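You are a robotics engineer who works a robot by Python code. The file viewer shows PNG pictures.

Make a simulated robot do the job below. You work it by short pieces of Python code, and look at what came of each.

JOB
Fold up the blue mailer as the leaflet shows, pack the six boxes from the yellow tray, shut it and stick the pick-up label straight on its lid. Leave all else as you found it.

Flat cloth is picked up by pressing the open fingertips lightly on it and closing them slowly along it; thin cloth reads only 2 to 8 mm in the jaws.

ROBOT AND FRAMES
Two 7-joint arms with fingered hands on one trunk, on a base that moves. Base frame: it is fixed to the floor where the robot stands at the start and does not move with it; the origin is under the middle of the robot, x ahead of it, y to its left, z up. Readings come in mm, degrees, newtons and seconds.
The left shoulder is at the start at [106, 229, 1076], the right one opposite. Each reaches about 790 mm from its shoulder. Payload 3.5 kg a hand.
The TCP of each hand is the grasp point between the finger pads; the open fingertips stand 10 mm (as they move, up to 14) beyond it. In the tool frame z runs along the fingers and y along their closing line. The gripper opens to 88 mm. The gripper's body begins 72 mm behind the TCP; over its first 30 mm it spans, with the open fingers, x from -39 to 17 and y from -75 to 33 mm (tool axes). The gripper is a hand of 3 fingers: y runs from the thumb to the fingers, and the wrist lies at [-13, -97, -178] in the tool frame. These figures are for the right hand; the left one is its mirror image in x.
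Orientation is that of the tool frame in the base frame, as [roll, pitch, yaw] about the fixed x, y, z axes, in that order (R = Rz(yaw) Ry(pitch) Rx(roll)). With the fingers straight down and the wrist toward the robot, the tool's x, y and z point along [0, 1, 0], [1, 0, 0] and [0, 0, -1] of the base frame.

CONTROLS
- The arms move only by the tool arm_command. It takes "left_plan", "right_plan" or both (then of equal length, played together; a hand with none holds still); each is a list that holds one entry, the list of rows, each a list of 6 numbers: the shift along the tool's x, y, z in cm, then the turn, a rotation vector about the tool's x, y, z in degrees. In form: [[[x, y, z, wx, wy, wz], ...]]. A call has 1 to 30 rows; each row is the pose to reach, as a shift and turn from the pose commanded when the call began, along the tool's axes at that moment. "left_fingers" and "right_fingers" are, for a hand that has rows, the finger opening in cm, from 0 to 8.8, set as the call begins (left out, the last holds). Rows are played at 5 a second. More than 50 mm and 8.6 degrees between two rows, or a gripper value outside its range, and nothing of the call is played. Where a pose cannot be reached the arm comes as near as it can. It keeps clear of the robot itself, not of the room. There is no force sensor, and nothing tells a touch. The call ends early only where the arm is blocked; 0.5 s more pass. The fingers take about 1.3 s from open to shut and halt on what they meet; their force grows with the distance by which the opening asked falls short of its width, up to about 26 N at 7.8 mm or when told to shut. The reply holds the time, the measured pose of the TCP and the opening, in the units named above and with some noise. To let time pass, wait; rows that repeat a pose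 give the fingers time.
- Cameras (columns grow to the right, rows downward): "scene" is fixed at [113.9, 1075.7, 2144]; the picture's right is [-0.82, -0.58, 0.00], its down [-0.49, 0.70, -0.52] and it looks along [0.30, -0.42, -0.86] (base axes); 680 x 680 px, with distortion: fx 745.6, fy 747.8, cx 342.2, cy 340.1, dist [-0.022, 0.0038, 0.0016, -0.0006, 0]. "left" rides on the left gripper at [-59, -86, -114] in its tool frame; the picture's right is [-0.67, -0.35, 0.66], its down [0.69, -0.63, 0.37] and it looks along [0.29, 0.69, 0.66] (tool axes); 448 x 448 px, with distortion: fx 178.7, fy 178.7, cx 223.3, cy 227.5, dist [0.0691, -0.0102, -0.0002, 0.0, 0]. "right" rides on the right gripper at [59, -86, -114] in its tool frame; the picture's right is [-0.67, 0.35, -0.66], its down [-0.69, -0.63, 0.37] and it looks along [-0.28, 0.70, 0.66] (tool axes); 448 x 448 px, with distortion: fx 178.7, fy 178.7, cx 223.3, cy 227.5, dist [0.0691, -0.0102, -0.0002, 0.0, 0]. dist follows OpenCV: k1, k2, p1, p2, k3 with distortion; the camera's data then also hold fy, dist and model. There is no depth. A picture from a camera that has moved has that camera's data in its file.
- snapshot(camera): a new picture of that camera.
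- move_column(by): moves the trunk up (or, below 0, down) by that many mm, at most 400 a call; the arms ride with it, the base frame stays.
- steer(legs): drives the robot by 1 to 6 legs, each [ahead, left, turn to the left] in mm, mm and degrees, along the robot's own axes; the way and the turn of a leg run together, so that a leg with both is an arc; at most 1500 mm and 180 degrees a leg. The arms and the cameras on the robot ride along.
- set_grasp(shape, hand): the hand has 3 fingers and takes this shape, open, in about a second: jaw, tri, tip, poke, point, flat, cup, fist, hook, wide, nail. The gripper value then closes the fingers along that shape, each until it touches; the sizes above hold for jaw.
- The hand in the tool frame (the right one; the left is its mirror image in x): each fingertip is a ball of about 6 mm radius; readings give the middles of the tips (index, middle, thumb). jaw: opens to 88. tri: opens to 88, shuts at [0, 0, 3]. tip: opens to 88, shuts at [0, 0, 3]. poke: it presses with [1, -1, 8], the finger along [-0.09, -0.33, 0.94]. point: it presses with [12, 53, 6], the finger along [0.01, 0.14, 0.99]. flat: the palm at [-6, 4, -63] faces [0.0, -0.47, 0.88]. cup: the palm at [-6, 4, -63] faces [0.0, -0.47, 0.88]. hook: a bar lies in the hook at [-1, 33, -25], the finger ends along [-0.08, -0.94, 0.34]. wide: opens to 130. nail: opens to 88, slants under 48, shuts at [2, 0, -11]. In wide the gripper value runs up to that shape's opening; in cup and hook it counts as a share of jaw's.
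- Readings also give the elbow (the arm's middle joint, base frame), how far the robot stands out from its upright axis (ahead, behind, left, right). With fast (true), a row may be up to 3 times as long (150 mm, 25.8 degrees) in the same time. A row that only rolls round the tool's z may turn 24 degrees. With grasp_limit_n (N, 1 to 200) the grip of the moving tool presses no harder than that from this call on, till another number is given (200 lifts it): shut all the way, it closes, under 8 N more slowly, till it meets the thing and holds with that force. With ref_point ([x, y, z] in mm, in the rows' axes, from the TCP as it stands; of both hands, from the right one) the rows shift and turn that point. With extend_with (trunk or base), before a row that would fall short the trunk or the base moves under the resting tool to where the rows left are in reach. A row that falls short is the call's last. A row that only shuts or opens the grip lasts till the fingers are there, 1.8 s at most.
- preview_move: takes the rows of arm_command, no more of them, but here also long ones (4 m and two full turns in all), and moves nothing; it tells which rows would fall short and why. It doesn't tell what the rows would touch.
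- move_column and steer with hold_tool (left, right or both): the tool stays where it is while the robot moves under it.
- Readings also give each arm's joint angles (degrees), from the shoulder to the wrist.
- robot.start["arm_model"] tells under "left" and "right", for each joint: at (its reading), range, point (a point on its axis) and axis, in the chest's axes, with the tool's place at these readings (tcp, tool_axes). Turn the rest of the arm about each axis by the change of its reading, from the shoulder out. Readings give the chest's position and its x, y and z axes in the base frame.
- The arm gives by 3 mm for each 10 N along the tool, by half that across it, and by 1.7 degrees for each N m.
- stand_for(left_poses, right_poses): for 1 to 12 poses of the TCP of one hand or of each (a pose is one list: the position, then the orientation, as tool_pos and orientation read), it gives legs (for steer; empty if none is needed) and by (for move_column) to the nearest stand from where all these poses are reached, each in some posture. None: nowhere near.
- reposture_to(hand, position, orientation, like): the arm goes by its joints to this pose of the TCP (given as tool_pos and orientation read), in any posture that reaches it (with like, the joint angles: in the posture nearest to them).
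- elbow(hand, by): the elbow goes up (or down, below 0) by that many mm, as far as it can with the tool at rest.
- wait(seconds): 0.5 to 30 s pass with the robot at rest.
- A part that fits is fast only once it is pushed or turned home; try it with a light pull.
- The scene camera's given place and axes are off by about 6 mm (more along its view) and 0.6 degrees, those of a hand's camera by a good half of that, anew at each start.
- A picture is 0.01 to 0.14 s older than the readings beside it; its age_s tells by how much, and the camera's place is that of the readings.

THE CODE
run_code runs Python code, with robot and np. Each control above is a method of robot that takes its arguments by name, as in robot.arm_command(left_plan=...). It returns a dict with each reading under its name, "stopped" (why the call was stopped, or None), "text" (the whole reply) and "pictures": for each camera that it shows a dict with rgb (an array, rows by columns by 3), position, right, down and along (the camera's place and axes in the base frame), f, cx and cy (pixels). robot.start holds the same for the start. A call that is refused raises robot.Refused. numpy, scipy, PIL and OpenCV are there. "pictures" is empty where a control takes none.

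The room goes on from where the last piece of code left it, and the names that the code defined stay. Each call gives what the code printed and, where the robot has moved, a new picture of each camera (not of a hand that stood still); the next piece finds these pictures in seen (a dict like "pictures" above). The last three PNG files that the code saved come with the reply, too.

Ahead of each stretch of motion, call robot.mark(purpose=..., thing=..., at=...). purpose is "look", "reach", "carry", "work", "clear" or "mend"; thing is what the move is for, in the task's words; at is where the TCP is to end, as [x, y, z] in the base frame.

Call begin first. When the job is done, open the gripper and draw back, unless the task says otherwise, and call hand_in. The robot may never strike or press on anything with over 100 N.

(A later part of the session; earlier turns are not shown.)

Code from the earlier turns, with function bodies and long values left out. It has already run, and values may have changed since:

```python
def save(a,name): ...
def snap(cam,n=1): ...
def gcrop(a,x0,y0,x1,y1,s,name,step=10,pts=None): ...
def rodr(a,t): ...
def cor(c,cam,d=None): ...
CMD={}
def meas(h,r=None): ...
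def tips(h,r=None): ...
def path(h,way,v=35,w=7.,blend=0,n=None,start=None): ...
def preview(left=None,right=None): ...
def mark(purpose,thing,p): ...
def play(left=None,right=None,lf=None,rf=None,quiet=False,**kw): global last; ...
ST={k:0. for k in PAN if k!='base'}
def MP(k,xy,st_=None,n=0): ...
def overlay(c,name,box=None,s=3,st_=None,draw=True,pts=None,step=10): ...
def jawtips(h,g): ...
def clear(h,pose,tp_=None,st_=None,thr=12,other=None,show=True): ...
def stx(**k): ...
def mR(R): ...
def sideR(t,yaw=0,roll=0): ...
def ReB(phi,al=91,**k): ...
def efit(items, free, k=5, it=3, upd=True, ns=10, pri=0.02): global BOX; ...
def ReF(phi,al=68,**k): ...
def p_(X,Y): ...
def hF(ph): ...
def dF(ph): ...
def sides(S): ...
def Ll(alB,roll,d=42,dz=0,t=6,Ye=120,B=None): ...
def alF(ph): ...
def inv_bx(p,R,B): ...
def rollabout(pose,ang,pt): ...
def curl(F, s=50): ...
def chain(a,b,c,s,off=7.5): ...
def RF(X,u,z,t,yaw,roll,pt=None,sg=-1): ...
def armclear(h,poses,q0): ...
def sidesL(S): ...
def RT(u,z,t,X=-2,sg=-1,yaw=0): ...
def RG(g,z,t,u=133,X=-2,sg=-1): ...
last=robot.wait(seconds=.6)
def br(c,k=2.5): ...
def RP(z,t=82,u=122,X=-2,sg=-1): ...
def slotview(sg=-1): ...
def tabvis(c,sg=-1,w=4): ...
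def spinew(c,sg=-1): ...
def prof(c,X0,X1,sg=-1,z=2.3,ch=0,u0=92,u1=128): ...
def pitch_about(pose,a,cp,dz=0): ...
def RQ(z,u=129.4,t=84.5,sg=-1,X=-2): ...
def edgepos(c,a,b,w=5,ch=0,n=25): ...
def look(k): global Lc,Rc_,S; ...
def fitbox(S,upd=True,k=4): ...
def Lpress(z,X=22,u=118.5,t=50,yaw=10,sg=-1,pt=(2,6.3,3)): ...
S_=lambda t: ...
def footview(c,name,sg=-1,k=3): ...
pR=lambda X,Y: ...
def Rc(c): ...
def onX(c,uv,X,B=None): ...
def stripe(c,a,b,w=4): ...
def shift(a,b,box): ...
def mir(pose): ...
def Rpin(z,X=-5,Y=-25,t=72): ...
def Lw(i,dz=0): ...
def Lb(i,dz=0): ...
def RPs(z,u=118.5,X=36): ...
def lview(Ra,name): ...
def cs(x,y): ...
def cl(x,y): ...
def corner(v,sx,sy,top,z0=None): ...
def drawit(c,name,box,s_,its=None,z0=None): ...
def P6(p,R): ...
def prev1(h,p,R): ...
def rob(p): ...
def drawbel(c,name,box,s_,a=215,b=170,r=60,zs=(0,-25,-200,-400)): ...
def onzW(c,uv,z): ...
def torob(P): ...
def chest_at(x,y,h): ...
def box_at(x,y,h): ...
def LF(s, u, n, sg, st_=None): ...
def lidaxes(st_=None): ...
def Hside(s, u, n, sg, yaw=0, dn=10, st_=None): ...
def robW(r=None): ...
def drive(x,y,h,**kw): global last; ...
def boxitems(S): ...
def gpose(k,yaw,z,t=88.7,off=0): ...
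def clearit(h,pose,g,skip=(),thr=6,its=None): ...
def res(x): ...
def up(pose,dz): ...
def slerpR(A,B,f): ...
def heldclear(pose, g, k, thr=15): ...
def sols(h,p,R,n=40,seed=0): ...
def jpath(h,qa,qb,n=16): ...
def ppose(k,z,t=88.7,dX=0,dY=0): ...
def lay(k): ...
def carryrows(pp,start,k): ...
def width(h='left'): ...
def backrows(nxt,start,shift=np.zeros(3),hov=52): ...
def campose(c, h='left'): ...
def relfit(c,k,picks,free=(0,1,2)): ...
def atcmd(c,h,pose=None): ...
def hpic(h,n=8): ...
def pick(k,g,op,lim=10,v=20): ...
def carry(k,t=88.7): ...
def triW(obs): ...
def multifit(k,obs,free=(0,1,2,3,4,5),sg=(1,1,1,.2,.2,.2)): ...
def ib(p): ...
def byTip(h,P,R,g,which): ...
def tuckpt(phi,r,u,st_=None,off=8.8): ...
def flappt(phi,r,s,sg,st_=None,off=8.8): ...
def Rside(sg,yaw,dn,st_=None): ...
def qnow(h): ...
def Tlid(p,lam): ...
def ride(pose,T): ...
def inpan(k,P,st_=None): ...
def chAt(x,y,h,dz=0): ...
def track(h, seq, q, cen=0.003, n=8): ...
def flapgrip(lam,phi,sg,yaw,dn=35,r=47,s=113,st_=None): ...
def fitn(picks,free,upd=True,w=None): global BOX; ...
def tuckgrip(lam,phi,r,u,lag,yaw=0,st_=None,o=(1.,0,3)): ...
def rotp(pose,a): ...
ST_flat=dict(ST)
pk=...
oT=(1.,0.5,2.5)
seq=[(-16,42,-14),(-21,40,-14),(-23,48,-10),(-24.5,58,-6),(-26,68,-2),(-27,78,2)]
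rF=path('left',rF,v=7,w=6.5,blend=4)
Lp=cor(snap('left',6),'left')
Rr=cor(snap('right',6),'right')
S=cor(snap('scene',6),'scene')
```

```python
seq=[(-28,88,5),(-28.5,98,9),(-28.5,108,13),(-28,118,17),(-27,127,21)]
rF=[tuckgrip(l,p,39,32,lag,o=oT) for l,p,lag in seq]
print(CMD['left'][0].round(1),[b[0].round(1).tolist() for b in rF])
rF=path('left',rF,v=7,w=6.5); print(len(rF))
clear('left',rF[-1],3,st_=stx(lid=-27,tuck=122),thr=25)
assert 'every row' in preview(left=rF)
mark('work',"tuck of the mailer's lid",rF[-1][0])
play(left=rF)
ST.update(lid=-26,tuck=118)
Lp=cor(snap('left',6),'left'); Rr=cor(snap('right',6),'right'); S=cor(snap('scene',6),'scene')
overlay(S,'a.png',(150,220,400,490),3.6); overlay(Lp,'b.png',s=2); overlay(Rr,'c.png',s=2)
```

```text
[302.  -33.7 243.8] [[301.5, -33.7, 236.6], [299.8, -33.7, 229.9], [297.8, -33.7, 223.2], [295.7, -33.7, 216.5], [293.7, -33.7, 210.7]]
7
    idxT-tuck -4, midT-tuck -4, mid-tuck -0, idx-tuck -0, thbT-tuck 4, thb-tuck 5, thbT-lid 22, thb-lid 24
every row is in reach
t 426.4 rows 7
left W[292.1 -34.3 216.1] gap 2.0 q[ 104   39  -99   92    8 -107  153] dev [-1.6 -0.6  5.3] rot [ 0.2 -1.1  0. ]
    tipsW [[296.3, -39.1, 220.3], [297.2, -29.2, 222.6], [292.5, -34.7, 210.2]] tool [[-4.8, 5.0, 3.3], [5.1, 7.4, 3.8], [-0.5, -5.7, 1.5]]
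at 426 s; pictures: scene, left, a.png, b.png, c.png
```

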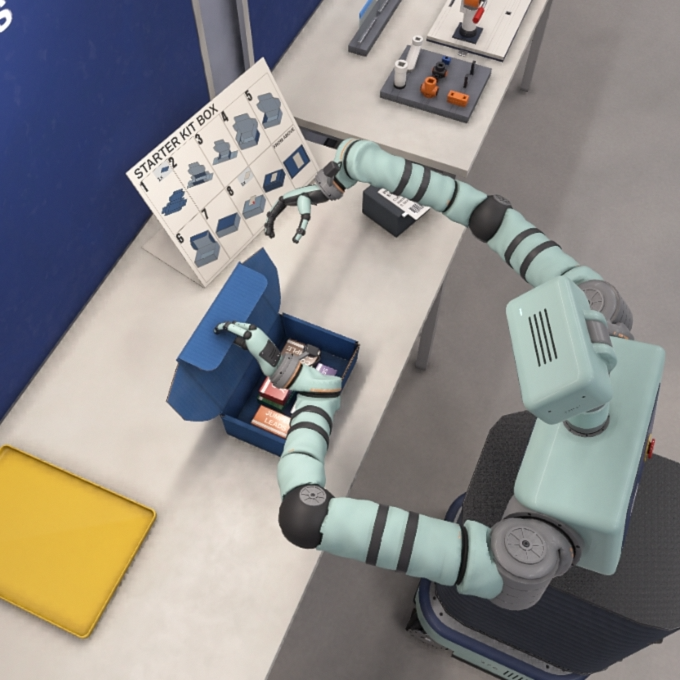

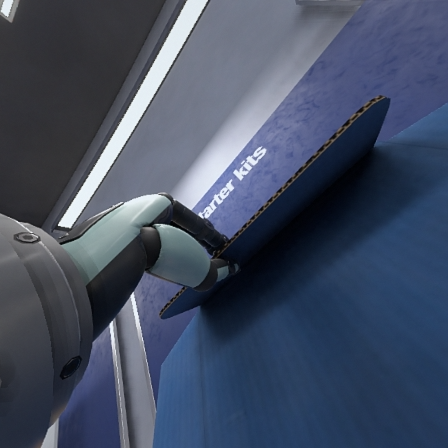

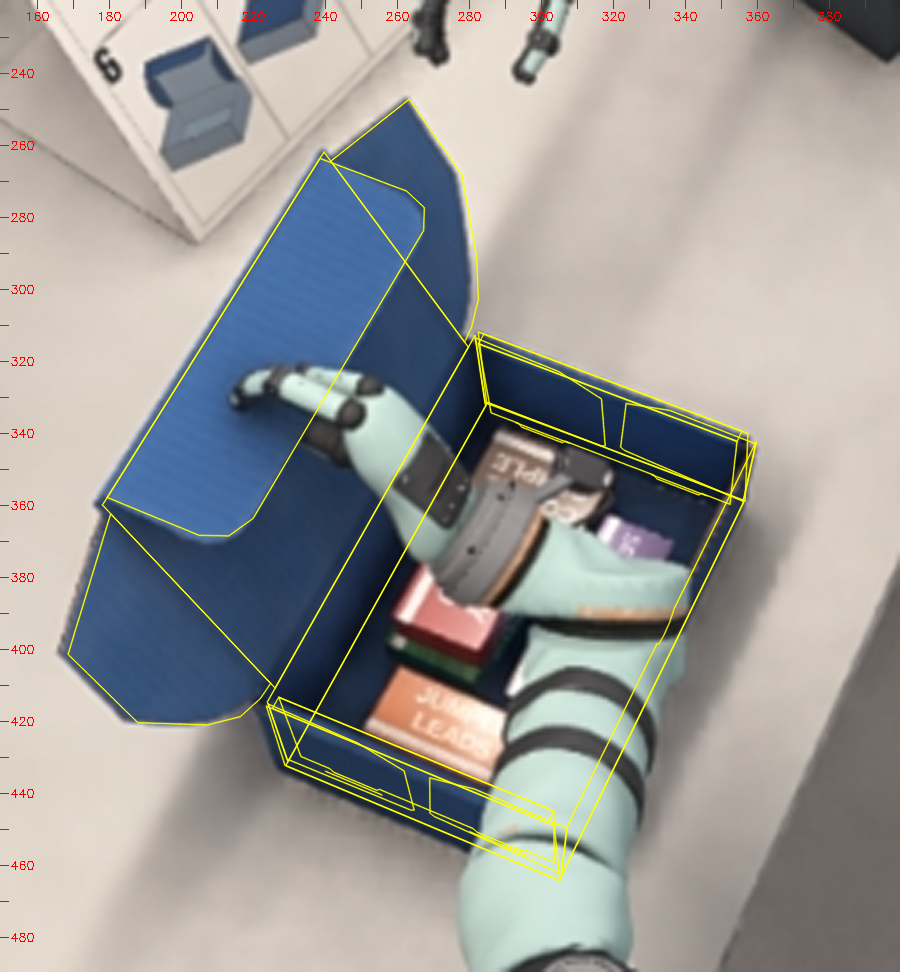

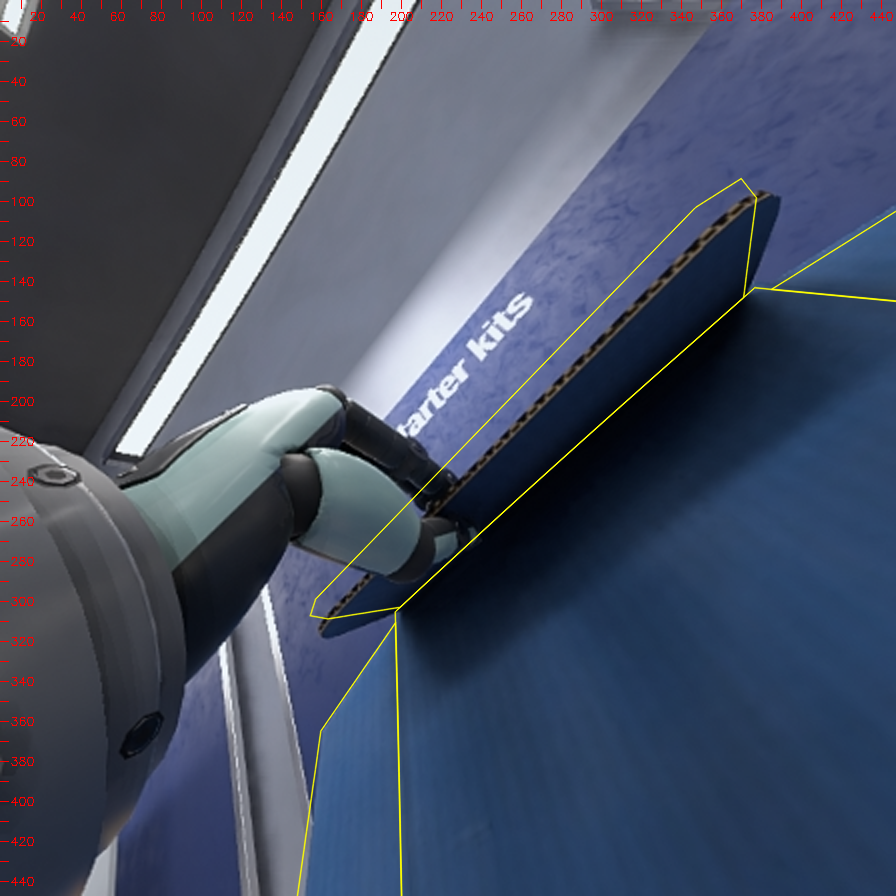

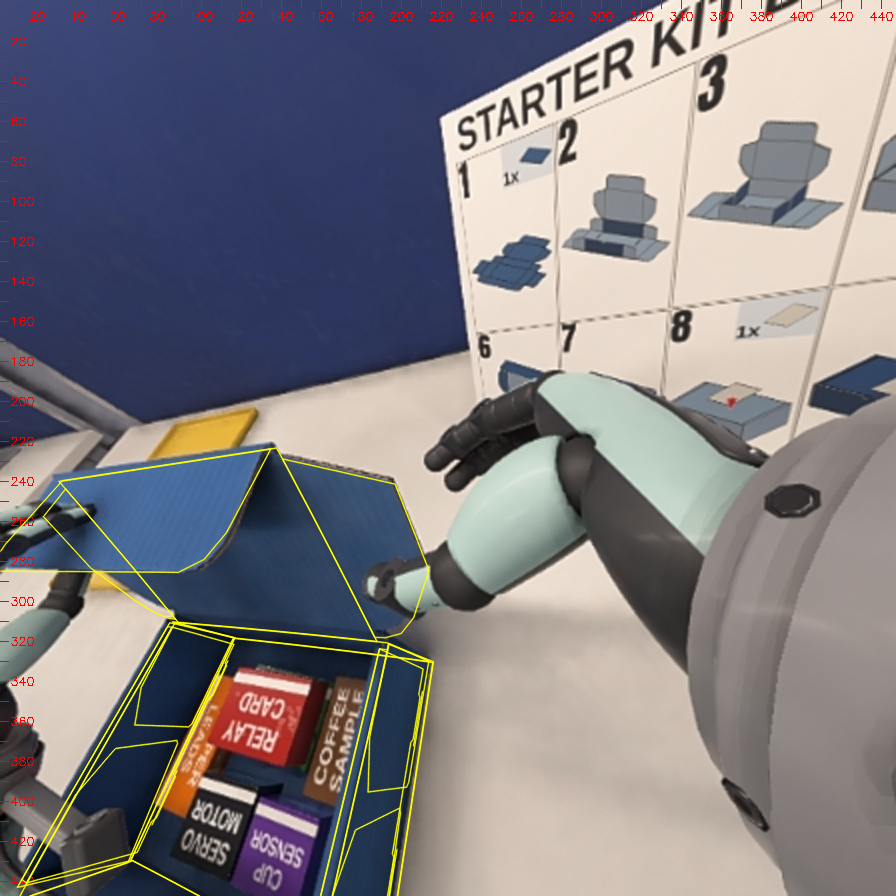

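```python
ST.update(x=178,y=-64.3,th=-0.2,back=88.5); BOX=[ST['x'],ST['y'],ST['th']]
seq=[(-26,105,14),(-23,88,9),(-19,74,5),(-14,66,3)]
rF=path('left',[tuckgrip(l,p,39,32,lag,o=oT) for l,p,lag in seq],v=14,w=8,blend=6)
gR=flapgrip(-12,0,-1,8,dn=25,r=50,s=116)
rR=[CMD['right']]*(len(rF)-2)+path('right',[gR],n=4)
rF+=[rF[-1]]*2
print(len(rF),gR[0].round(1)); clear('right',gR,50,st_=stx(lid=-14,tuck=66),thr=25)
assert 'every row' in preview(left=rF,right=rR)
mark('reach',"right dust flap of the lid",gR[0])
play(left=rF,right=rR)
ST.update(lid=-14,tuck=66)
Lp=cor(snap('left',6),'left'); Rr=cor(snap('right',6),'right'); S=cor(snap('scene',6),'scene')
overlay(S,'a.png',(150,220,400,490),3.6); overlay(Lp,'b.png',s=2); overlay(Rr,'c.png',s=2)
```

```text
8 [ 288.2 -231.   191. ]
    midT-dR 19, idxT-dR 20, mid-dR 20, idx-dR 21
every row is in reach
t 428.3 rows 8
left W[270.8 -34.9 256.5] gap 1.4 q[120  48 -92 102  47 -90 129] dev [-1.1 -1.3  0.7] rot [ 0.3 -0.1  0.4]
    tipsW [[275.7, -39.5, 256.3], [276.2, -27.5, 258.4], [267.5, -33.7, 253.1]] tool [[-4.6, 3.2, 3.7], [7.4, 5.0, 2.7], [1.2, -4.7, -0.2]]
right W[ 288.5 -233.3  190.5] gap 49.0 q[ 72  53 -27  76 106 -65  79] dev [ 0.3 -2.4 -0.5] rot [-0.  -0.2  0. ]
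    tipsW [[319.9, -232.3, 186.6], [316.3, -238.1, 174.1], [257.9, -227.0, 196.8]] tool [[5.5, 31.0, 3.5], [-8.8, 31.2, 3.7], [0.0, -31.8, 2.0]]
at 428 s; pictures: scene, right, left, a.png, b.png, c.png
```

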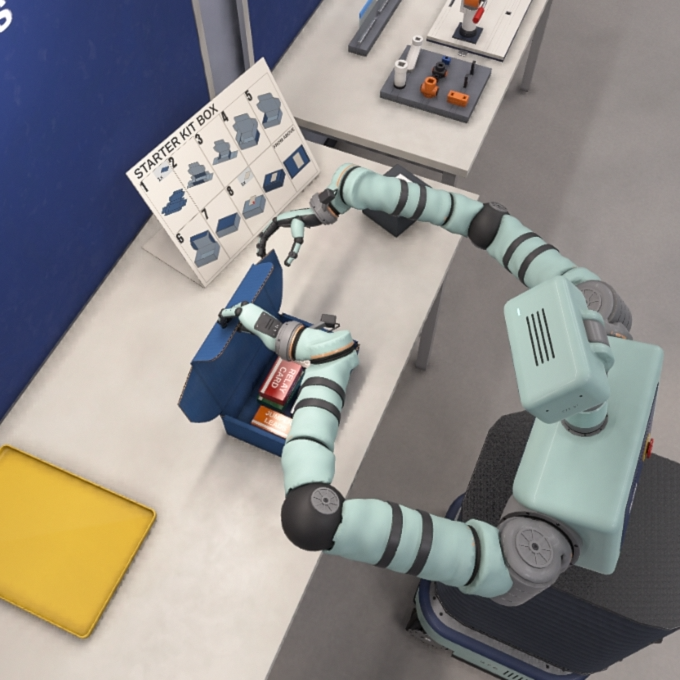

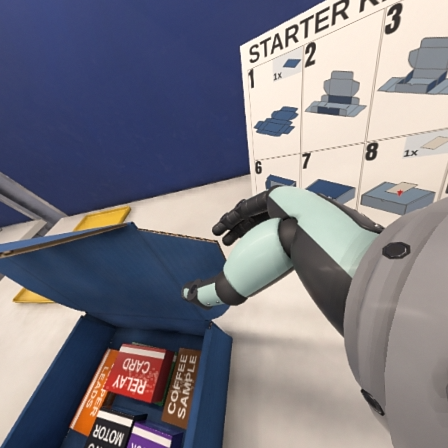

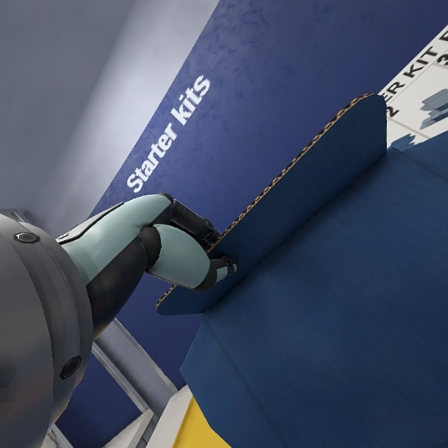

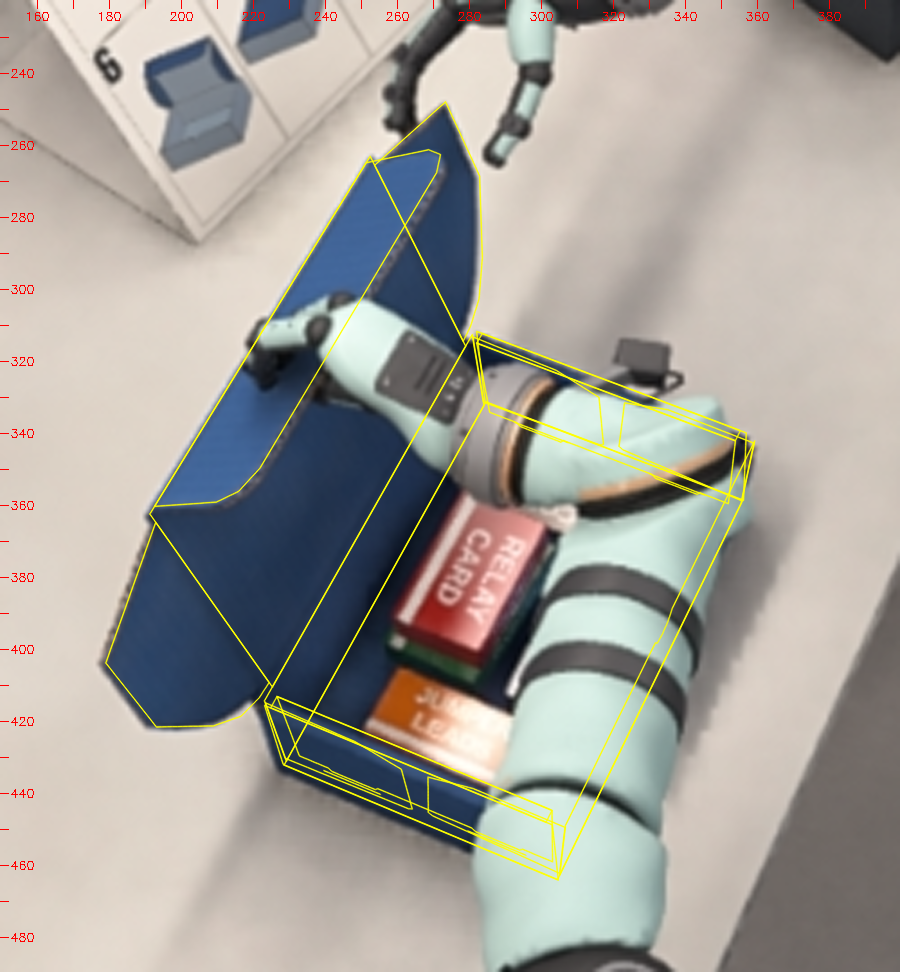

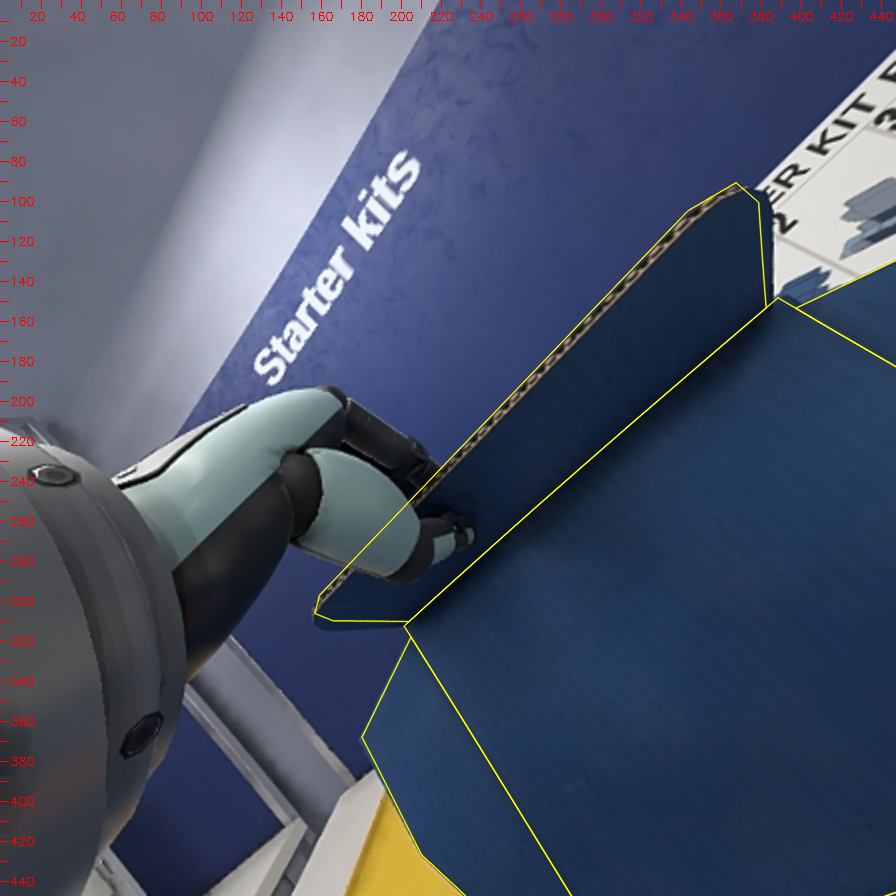

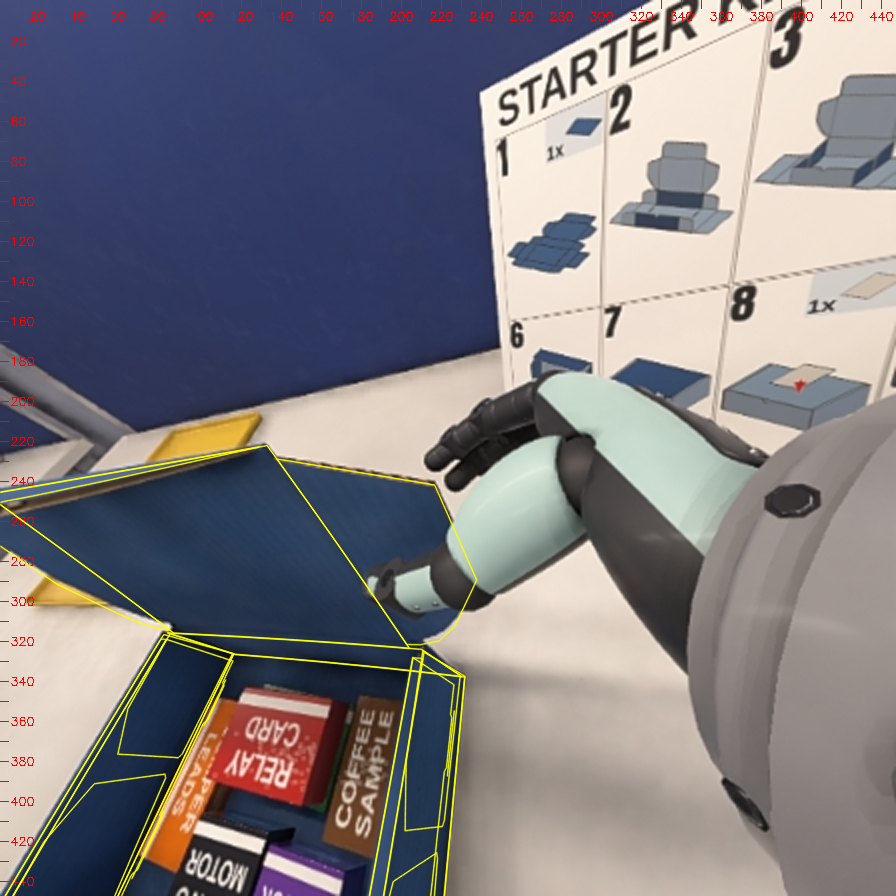

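```python
L0_=CMD['left']
gL=flapgrip(-10,0,1,8,dn=25,r=50,s=116); preL=(gL[0]-38*gL[1][:,2],gL[1])
o1=(L0_[0]-52*L0_[1][:,2]+[0,8,0],L0_[1])
way=[o1,(np.array([205.,75,280]),slerpR(L0_[1],gL[1],.45)),(np.array([245.,150,232]),slerpR(L0_[1],gL[1],.85)),preL]
rL=[L0_]+path('left',way,v=36,w=8,blend=25)
for lam,ph in((-12,55),(3,60)):
    print([(i,clear('left',b,50,st_=stx(lid=lam,tuck=ph),thr=8,show=False)) for i,b in enumerate(rL) if clear('left',b,50,st_=stx(lid=lam,tuck=ph),thr=8,show=False)])
print(len(rL),preL[0].round()); t=preview(left=rL)
```

```text
[]
[(0, 'thb-tuck -9, thbT-lid -2, thbT-tuck -1, thb-lid 1'), (1, 'thb-tuck -8, thbT-tuck -6'), (2, 'thb-tuck -5, thbT-tuck -2'), (3, 'thb-tuck -6, thbT-tuck -6'), (4, 'thbT-tuck -5, thb-tuck -3'), (5, 'thbT-tuck 5')]
14 [284. 136. 209.]
every row is in reach
at 428 s; pictures: scene
```

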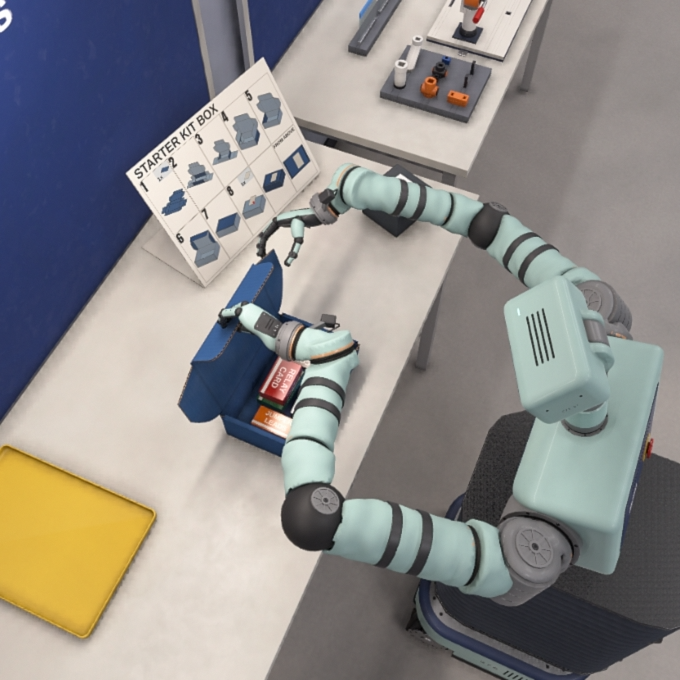

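```python
o1=(L0_[0]-62*L0_[1][:,2]+[-6,8,-4],L0_[1])
way=[o1,(np.array([192.,70,282]),slerpR(L0_[1],gL[1],.45)),(np.array([238.,150,232]),slerpR(L0_[1],gL[1],.85)),preL]
rL=[L0_]+path('left',way,v=36,w=8,blend=25)
assert 'every row' in preview(left=rL)
mark('reach',"left dust flap of the lid",gL[0])
play(left=rL,lf=50)
ST.update(lid=-10,tuck=58)
Lp=hpic('left'); Rr=cor(snap('right',6),'right'); S=cor(snap('scene',6),'scene')
overlay(S,'a.png',(150,220,400,490),3.6); overlay(Lp,'b.png',s=2); overlay(Rr,'c.png',s=2)
```

```text
every row is in reach
t 433.9 rows 15
left W[285.2 136.6 208.3] gap 49.5 q[ 93  74 -71  79 139 -40  56] dev [ 1.2  0.8 -0.3] rot [0.4 0.2 0.1]
    tipsW [[315.9, 135.9, 204.8], [313.3, 141.7, 193.4], [254.3, 129.8, 213.5]] tool [[-4.6, 30.4, 3.2], [8.4, 31.0, 3.0], [-0.1, -31.9, 2.6]]
at 434 s; pictures: scene, left, a.png, b.png, c.png
```

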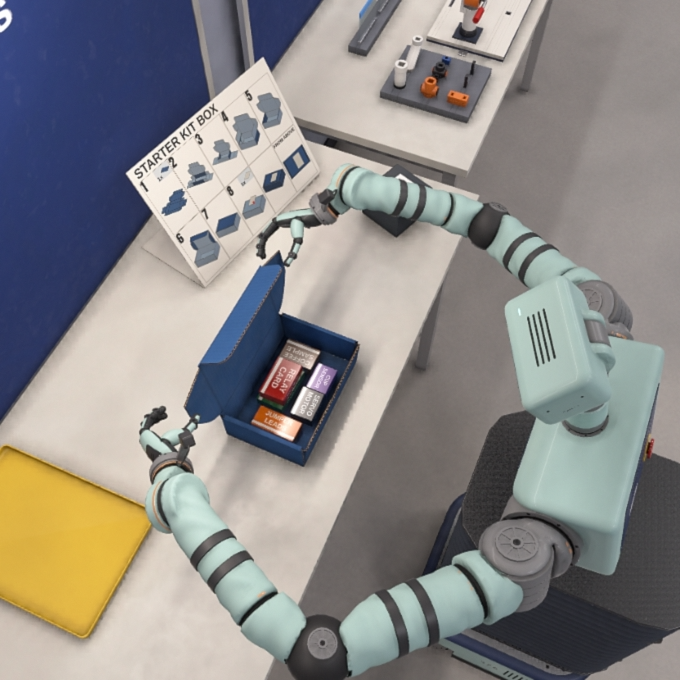

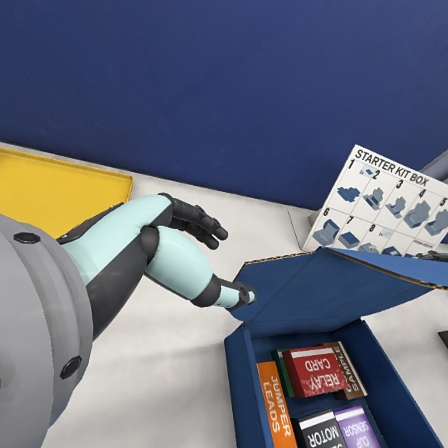

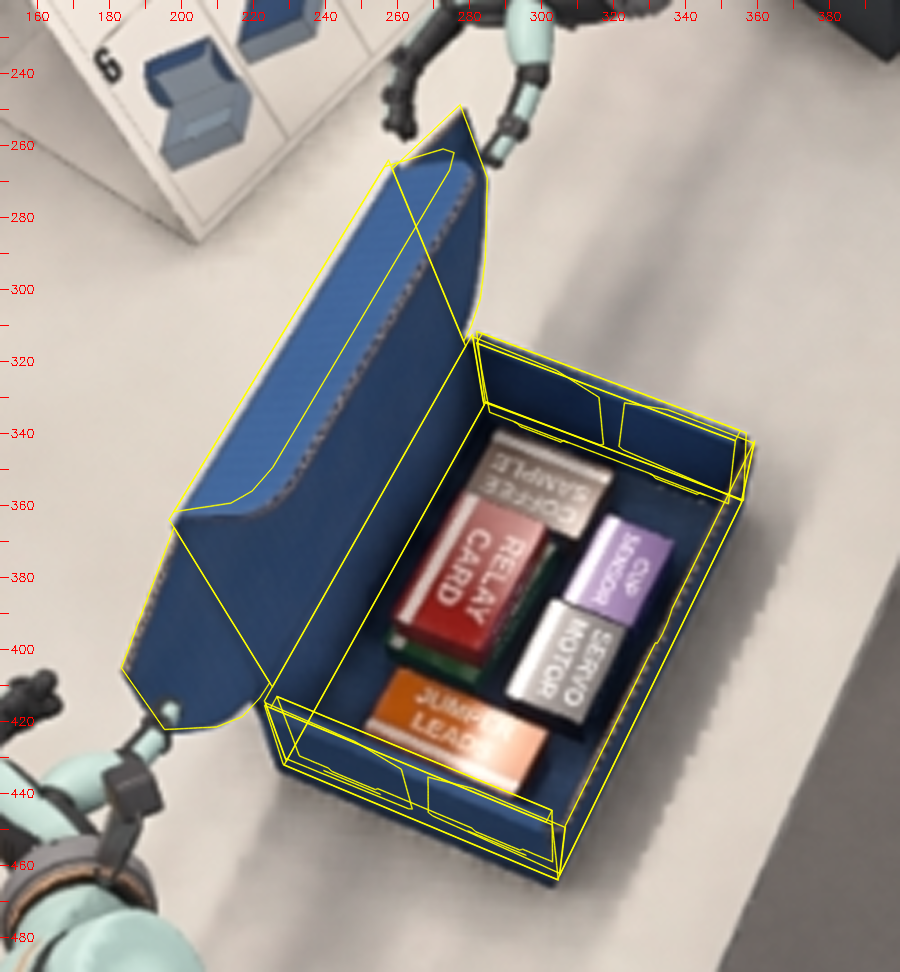

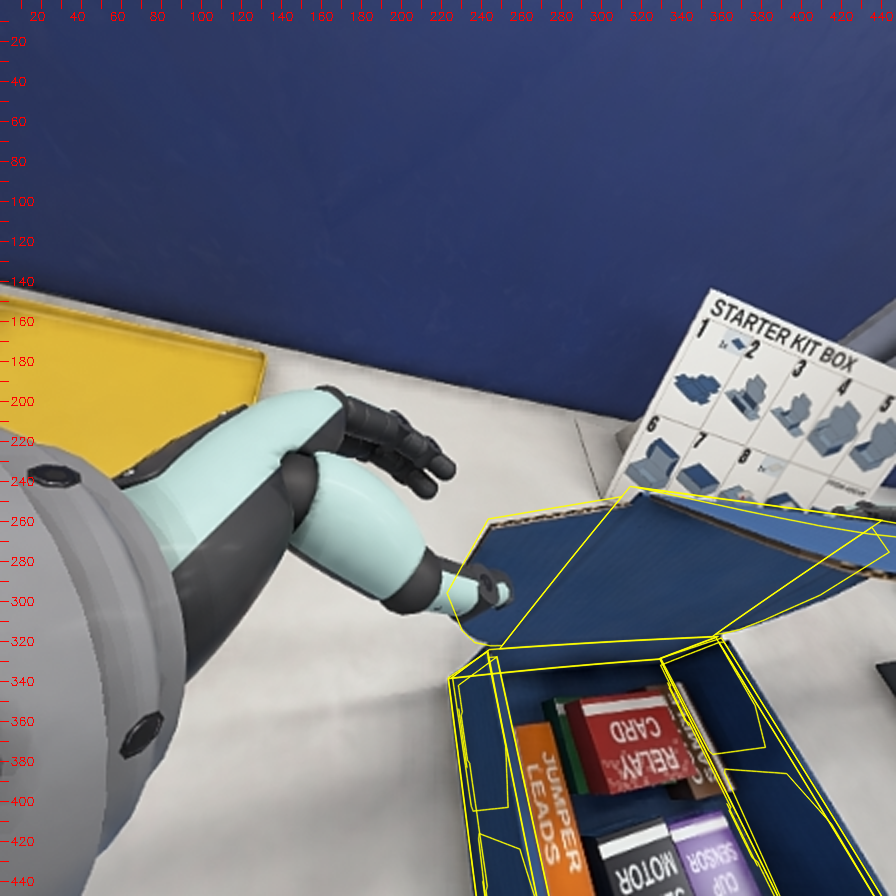

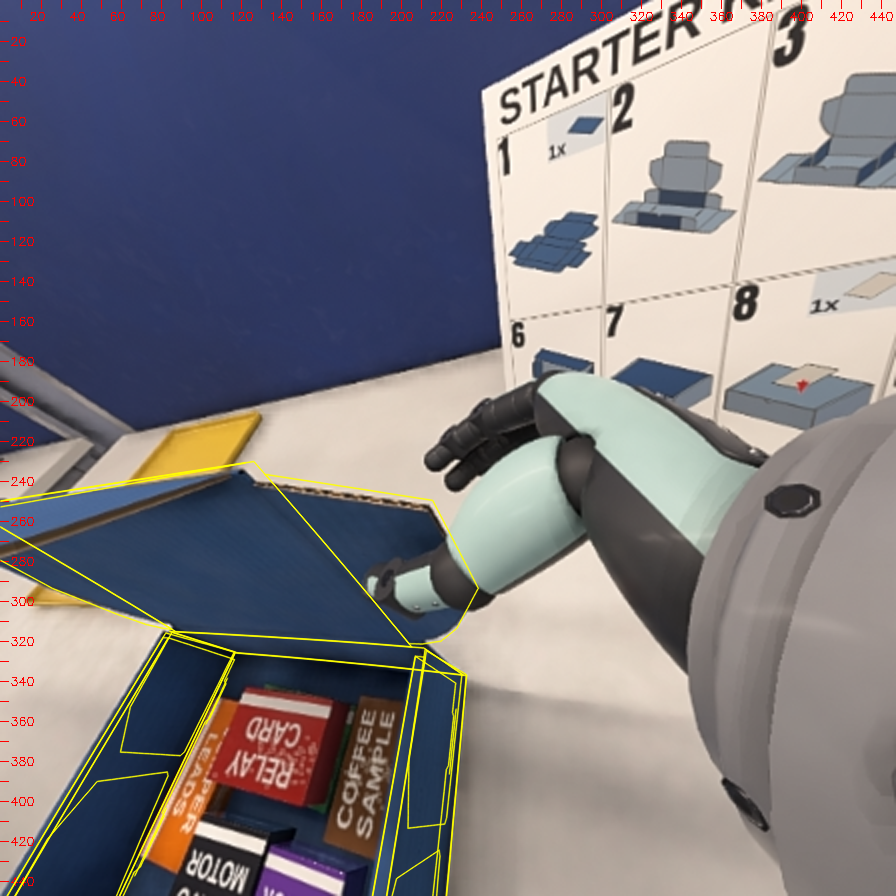

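```python
ST.update(lid=-8,tuck=68)
items=[(S,'dL',(286,180),(230,180),0),(S,'dL',(286,180),(309,118),0),(S,'dR',(286,-180),(250,-180),0),(S,'oR',(70,-200.5),(-75,-200.5),-1.5),(S,'base',(-81.5,-110),(-81.5,110),-1.5),(S,'oL',(-75,125),(75,125),-1.5),(S,'lid',(317.5,-100),(317.5,100),-1.5)]
efit(items,['x','y','th','lid'],k=4,upd=False)
save(gcrop(br(Lp,1.4)['rgb'],215,235,448,350,4.3,'a.png'),'a.png')
save(gcrop(br(Rr,1.5)['rgb'],60,220,250,350,5,'b.png'),'b.png')
```

```text
{'x': np.float64(184.0), 'y': np.float64(-61.1), 'th': np.float64(-0.0), 'lid': np.float64(-4.8)} res [ 0.2  0.  -0.2 -0.5 -0.2 -0.3  0.1]
at 434 s; pictures: a.png, b.png
```

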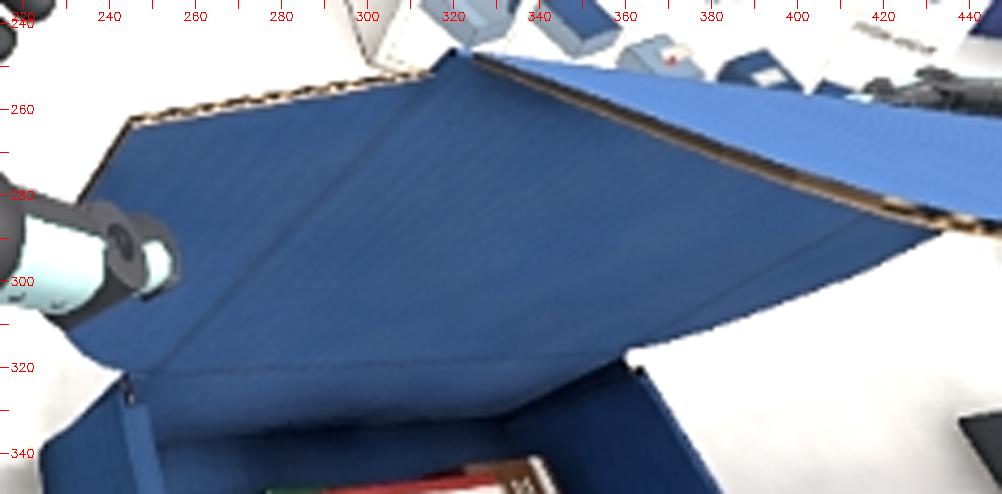

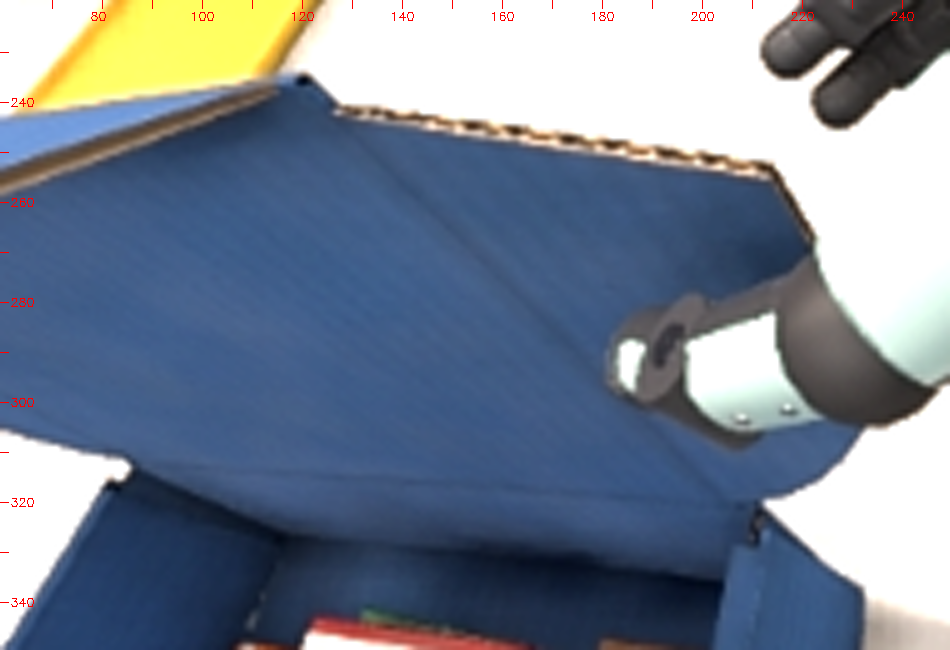

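```python
Rh=hpic('right')
def pksL(c): return [(c,'dL',(286,180),1.5,(245.5,264)),(c,'lid',(309,114),1.5,(315,252.3)),(c,'lid',(156.5,114),1.5,(250,321)),(c,'lid',(156.5,-114),1.5,(358.5,317)),(c,'base',(81.5,125),-1.5,(224,340)),(c,'base',(80,-116.5),1.5,(331,331))]
def pksR(c): return [(c,'dR',(286,-180),1.5,(213.3,255.5)),(c,'lid',(309,-114),1.5,(127,243)),(c,'lid',(156.5,-114),1.5,(203,319)),(c,'lid',(156.5,114),1.5,(87,312.5)),(c,'base',(81.5,-125),-1.5,(232,337.5)),(c,'base',(80,116.5),1.5,(116,327))]
pS=[(S,'base',(81.5,125),-1.5,(227.5,433.5)),(S,'base',(-81.5,125),-1.5,(303,465.5)),(S,'dL',(286,180),0,(184,406)),(S,'dR',(286,-180),0,(278,249.5))]
fitn(pksL(Lp),['x','y','lid','back'],upd=False)
fitn(pksR(Rh),['x','y','lid','back'],upd=False)
fitn(pksR(Rr),['x','y','lid','back'],upd=False)
fitn(pS,['x','y','th','lid'],upd=False)
fitn(pksL(Lp)+pksR(Rr)+pS,['x','y','th','lid','back'])
```

```text
{'x': 175.5, 'y': -65.7, 'lid': -3.0, 'back': 84.4} [[1.1, -0.8], [0.3, 0.1], [-0.3, 1.6], [-3.3, -0.2], [0.1, 0.4], [-2.5, -0.1]]
{'x': 177.9, 'y': -60.3, 'lid': -1.6, 'back': 83.9} [[-1.3, -0.6], [-0.5, -0.1], [2.0, 0.5], [2.2, 0.5], [-0.0, 0.2], [2.8, 0.2]]
{'x': 177.0, 'y': -63.4, 'lid': -1.4, 'back': 83.9} [[-0.7, -0.6], [-1.7, -0.3], [2.2, 0.6], [1.4, 0.3], [0.2, 0.4], [2.3, 0.1]]
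{'x': 178.5, 'y': -61.6, 'th': -0.3, 'lid': -8.5} [[-0.1, -0.6], [0.4, -0.5], [-0.6, 0.7], [0.3, 0.3]]
{'x': 176.9, 'y': -63.4, 'th': -0.3, 'lid': -2.5, 'back': 84.6} [[-0.9, -1.2], [-1.1, -0.0], [-1.9, 0.5], [-4.5, -0.8], [-1.3, -0.6], [-3.6, -0.7], [-0.6, -0.1], [-1.5, -0.2], [2.0, 1.6], [1.1, 0.8], [0.3, 0.6], [2.4, 0.0], [1.6, -1.2], [2.1, -1.2], [0.9, -0.4], [1.4, -0.6]]
at 434 s; pictures: none, as the robot has not moved
```

```python
STH={'left':stx(x=175.8,y=-65.3,lid=-2.7,back=84.4),'right':stx(x=177.7,y=-60.8,lid=-1.9,back=84.1)}
SG={'left':1,'right':-1}
def fg(h,w,phi,yaw,dn=25,e=0,back=None,r=50,s=116):
    s_=dict(STH[h]); 
    if back is not None: s_['back']=back
    lam=w+(90-s_['back']); p,R=flapgrip(lam,phi,SG[h],yaw,dn=dn,r=r,s=s,st_=s_)
    return p-e*SG[h]*lidaxes(s_)[1],R
w0=-8.1
G={h:fg(h,w0,0,8) for h in SG}
seqF=[(8,24,1),(18,37,2.5),(32,48,4),(48,57,4),(65,63,4),(82,67,3.5),(96,69,3)]
FOLD={h:path(h,[fg(h,w0,p,y_,e=e) for p,y_,e in seqF],start=G[h],n=14,blend=3) for h in SG}
seqC=[(5,30,85),(18,38,86),(30,46,87),(42,54,87.5),(53,61,88)]
CLOSE={h:path(h,[fg(h,w,96,69,dn=d,e=3,back=b) for w,d,b in seqC],start=FOLD[h][-1],n=10) for h in SG}
for h in SG: print(h,CMD[h][0].round(1),G[h][0].round(1),FOLD[h][-1][0].round(1),CLOSE[h][-1][0].round(1))
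preview(left=path('left',[G['left']],n=3)+FOLD['left']+CLOSE['left'],right=path('right',[G['right']],n=3)+FOLD['right']+CLOSE['right'])
for w,d,b in [(w0,25,84.4)]+seqC:
    s_=stx(lid=w+90-b,back=b,dL=94,dR=94,tuck=68)
    clear('left',fg('left',w,96,69,dn=d,e=3,back=b),3,st_=s_,other=('right',fg('right',w,96,69,dn=d,e=3,back=b),jawtips('right',3)),thr=15)
print(armclear('left',[G['left']]+FOLD['left'][::3]+CLOSE['left'][::3],qnow('left')))
```

```text
left [283.9 135.7 208.5] [281.9 100.4 192.7] [230.5  41.  199.9] [135.1  40.9 107.5]
right [ 288.2 -231.   191. ] [ 282.3 -227.6  192.6] [ 231.6 -167.7  199.9] [ 135.9 -166.6  107.5]
every row is in reach
    idxT-dL -6, midT-dL -6, idx-dL -4, mid-dL -2, thbT-dL 6, thb-dL 7
    idxT-dL -6, midT-dL -5, idx-dL -4, mid-dL -1, thbT-dL 6, thb-dL 7
    idxT-dL -6, midT-dL -5, idx-dL -5, mid-dL -1, thbT-dL 6, thb-dL 7, cam-OTHER cam 35
    idxT-dL -6, idx-dL -5, midT-dL -5, mid-dL -1, thbT-dL 6, thb-dL 7, cam-OTHER cam 22
    idxT-dL -6, idx-dL -6, midT-dL -4, mid-dL -1, thbT-dL 6, thb-dL 7, cam-OTHER cam 9
    idx-dL -6, idxT-dL -6, midT-dL -4, cam-OTHER cam -3, mid-dL -1, thbT-dL 6, thb-dL 8, thb-tuck 10
[157, 152, 147, 90, 91, 101, 103, 106, 129, 100]
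at 434 s; pictures: scene
```

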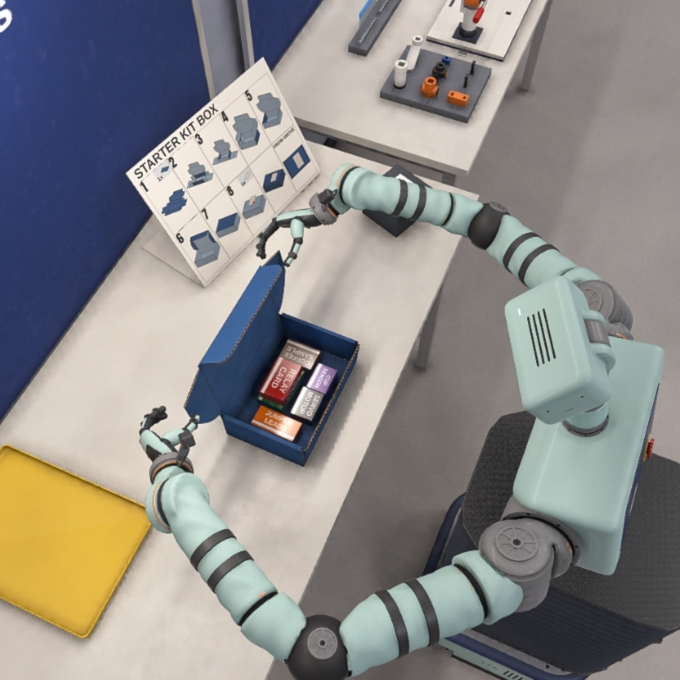

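```python
def cg(h,w,back,phi=96,e=3,f=.55,yaw=69,r=50,s=116):
    p,R=fg(h,w,phi,yaw,e=e,back=back,r=r,s=s); o=np.array([SG[h]*1.,0,3]); P=p+R@o
    eu=lidaxes(STH[h])[1]; Rn=rodr(eu,np.radians((1-f)*(w-w0)))@R; return P-Rn@o,Rn
seqC=[(5,85),(18,86),(30,87),(42,87.5),(53,88)]
CLOSE={h:path(h,[cg(h,w,b) for w,b in seqC],start=FOLD[h][-1],n=10) for h in SG}
preview(left=path('left',[G['left']],n=3)+FOLD['left']+CLOSE['left'],right=path('right',[G['right']],n=3)+FOLD['right']+CLOSE['right'])
for w,b in [(w0,84.4)]+seqC:
    s_=stx(lid=w+90-b,back=b,dL=100,dR=100,tuck=68); a=cg('left',w,b); print(a[0].round(),a[1][:,2].round(2),(a[0]+a[1]@[13,-97,-178]).round(),end='')
    clear('left',a,3,st_=s_,other=('right',cg('right',w,b),jawtips('right',3)),thr=22)
```

```text
every row is in reach
[230.  41. 200.] [ 0.78 -0.33 -0.54] [ 51.  11. 290.]    idxT-dL -3, midT-dL -0, thbT-dL 0, thb-dL 0, idx-dL 1, mid-dL 4
[203.  41. 189.] [ 0.84 -0.33 -0.44] [ 13.  11. 256.]    idxT-dL -3, midT-dL -0, thbT-dL 0, thb-dL 0, idx-dL 1, mid-dL 4
[178.  41. 173.] [ 0.89 -0.33 -0.33] [-19.  12. 215.]    idxT-dL -3, midT-dL -0, thbT-dL 0, thb-dL 1, idx-dL 1, mid-dL 4
[158.  41. 153.] [ 0.92 -0.33 -0.22] [-42.  12. 173.]    idxT-dL -4, midT-dL 0, thbT-dL 0, idx-dL 0, thb-dL 1, mid-dL 4
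[144.  41. 130.] [ 0.94 -0.33 -0.12] [-57.  12. 127.]    idxT-dL -4, midT-dL 0, thbT-dL 0, idx-dL 0, thb-dL 1, mid-dL 4
[135.  42. 107.] [ 0.94 -0.33 -0.02] [-64.  12.  82.]    idxT-dL -4, midT-dL 0, idx-dL 0, thbT-dL 0, thb-dL 1, mid-dL 4, mid-sL 16, midT-sL 16, mid-iL 17, mid-oL 17, midT-iL 17, thb-tuck 18, thb-front 19, midT-oL 19, mid-eFL 19, midT-eFL 21
at 434 s; pictures: scene
```

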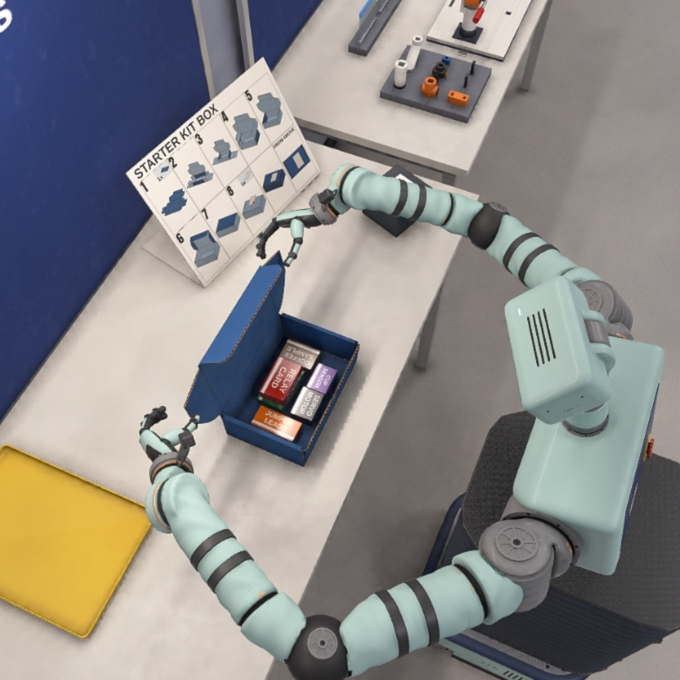

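```python
mark('reach',"dust flaps of the lid",G['left'][0])
play(left=path('left',[G['left']],n=3),right=path('right',[G['right']],n=3),lf=26,rf=26,quiet=True)
play(left=[G['left']],right=[G['right']],lf=0,rf=0,grasp_limit_n=22)
for h,k in(('left','dL'),('right','dR')): print(h,(inpan(k,tips(h),STH[h])-[156.5,SG[h]*114,0]).round(1).tolist())
Lp=hpic('left'); Rr=hpic('right')
overlay(Lp,'b.png',s=2,st_=STH['left']); overlay(Rr,'c.png',s=2,st_=STH['right'])
```

```text
t 437.6 rows 1
left W[281.   99.1 192.5] gap 0.3 q[ 92  73 -74  84 130 -28  58] dev [-0.8 -1.3 -0.2] rot [ 0.1 -0.1  0.2]
    tipsW [[285.5, 95.6, 194.4], [283.2, 98.2, 184.7], [274.0, 96.6, 192.7]] tool [[-4.0, 3.7, 2.6], [6.1, 3.1, 4.4], [0.0, -7.3, 1.7]]
right W[ 280.8 -229.4  193. ] gap 1.2 q[ 68  53 -26  82 101 -59  78] dev [-1.5 -1.8  0.3] rot [ 0.3  0.1 -0.3]
    tipsW [[283.8, -226.0, 194.8], [283.6, -231.1, 183.1], [274.6, -227.2, 193.6]] tool [[3.6, 2.1, 2.5], [-8.9, 4.4, 2.9], [0.3, -6.5, 1.3]]
left [[120.4, 47.5, -2.7], [110.5, 50.0, -1.8], [117.1, 48.4, 8.5]]
right [[120.5, -50.6, -1.4], [108.9, -55.8, -2.9], [118.1, -51.8, 7.5]]
at 438 s; pictures: scene, right, left, b.png, c.png
```

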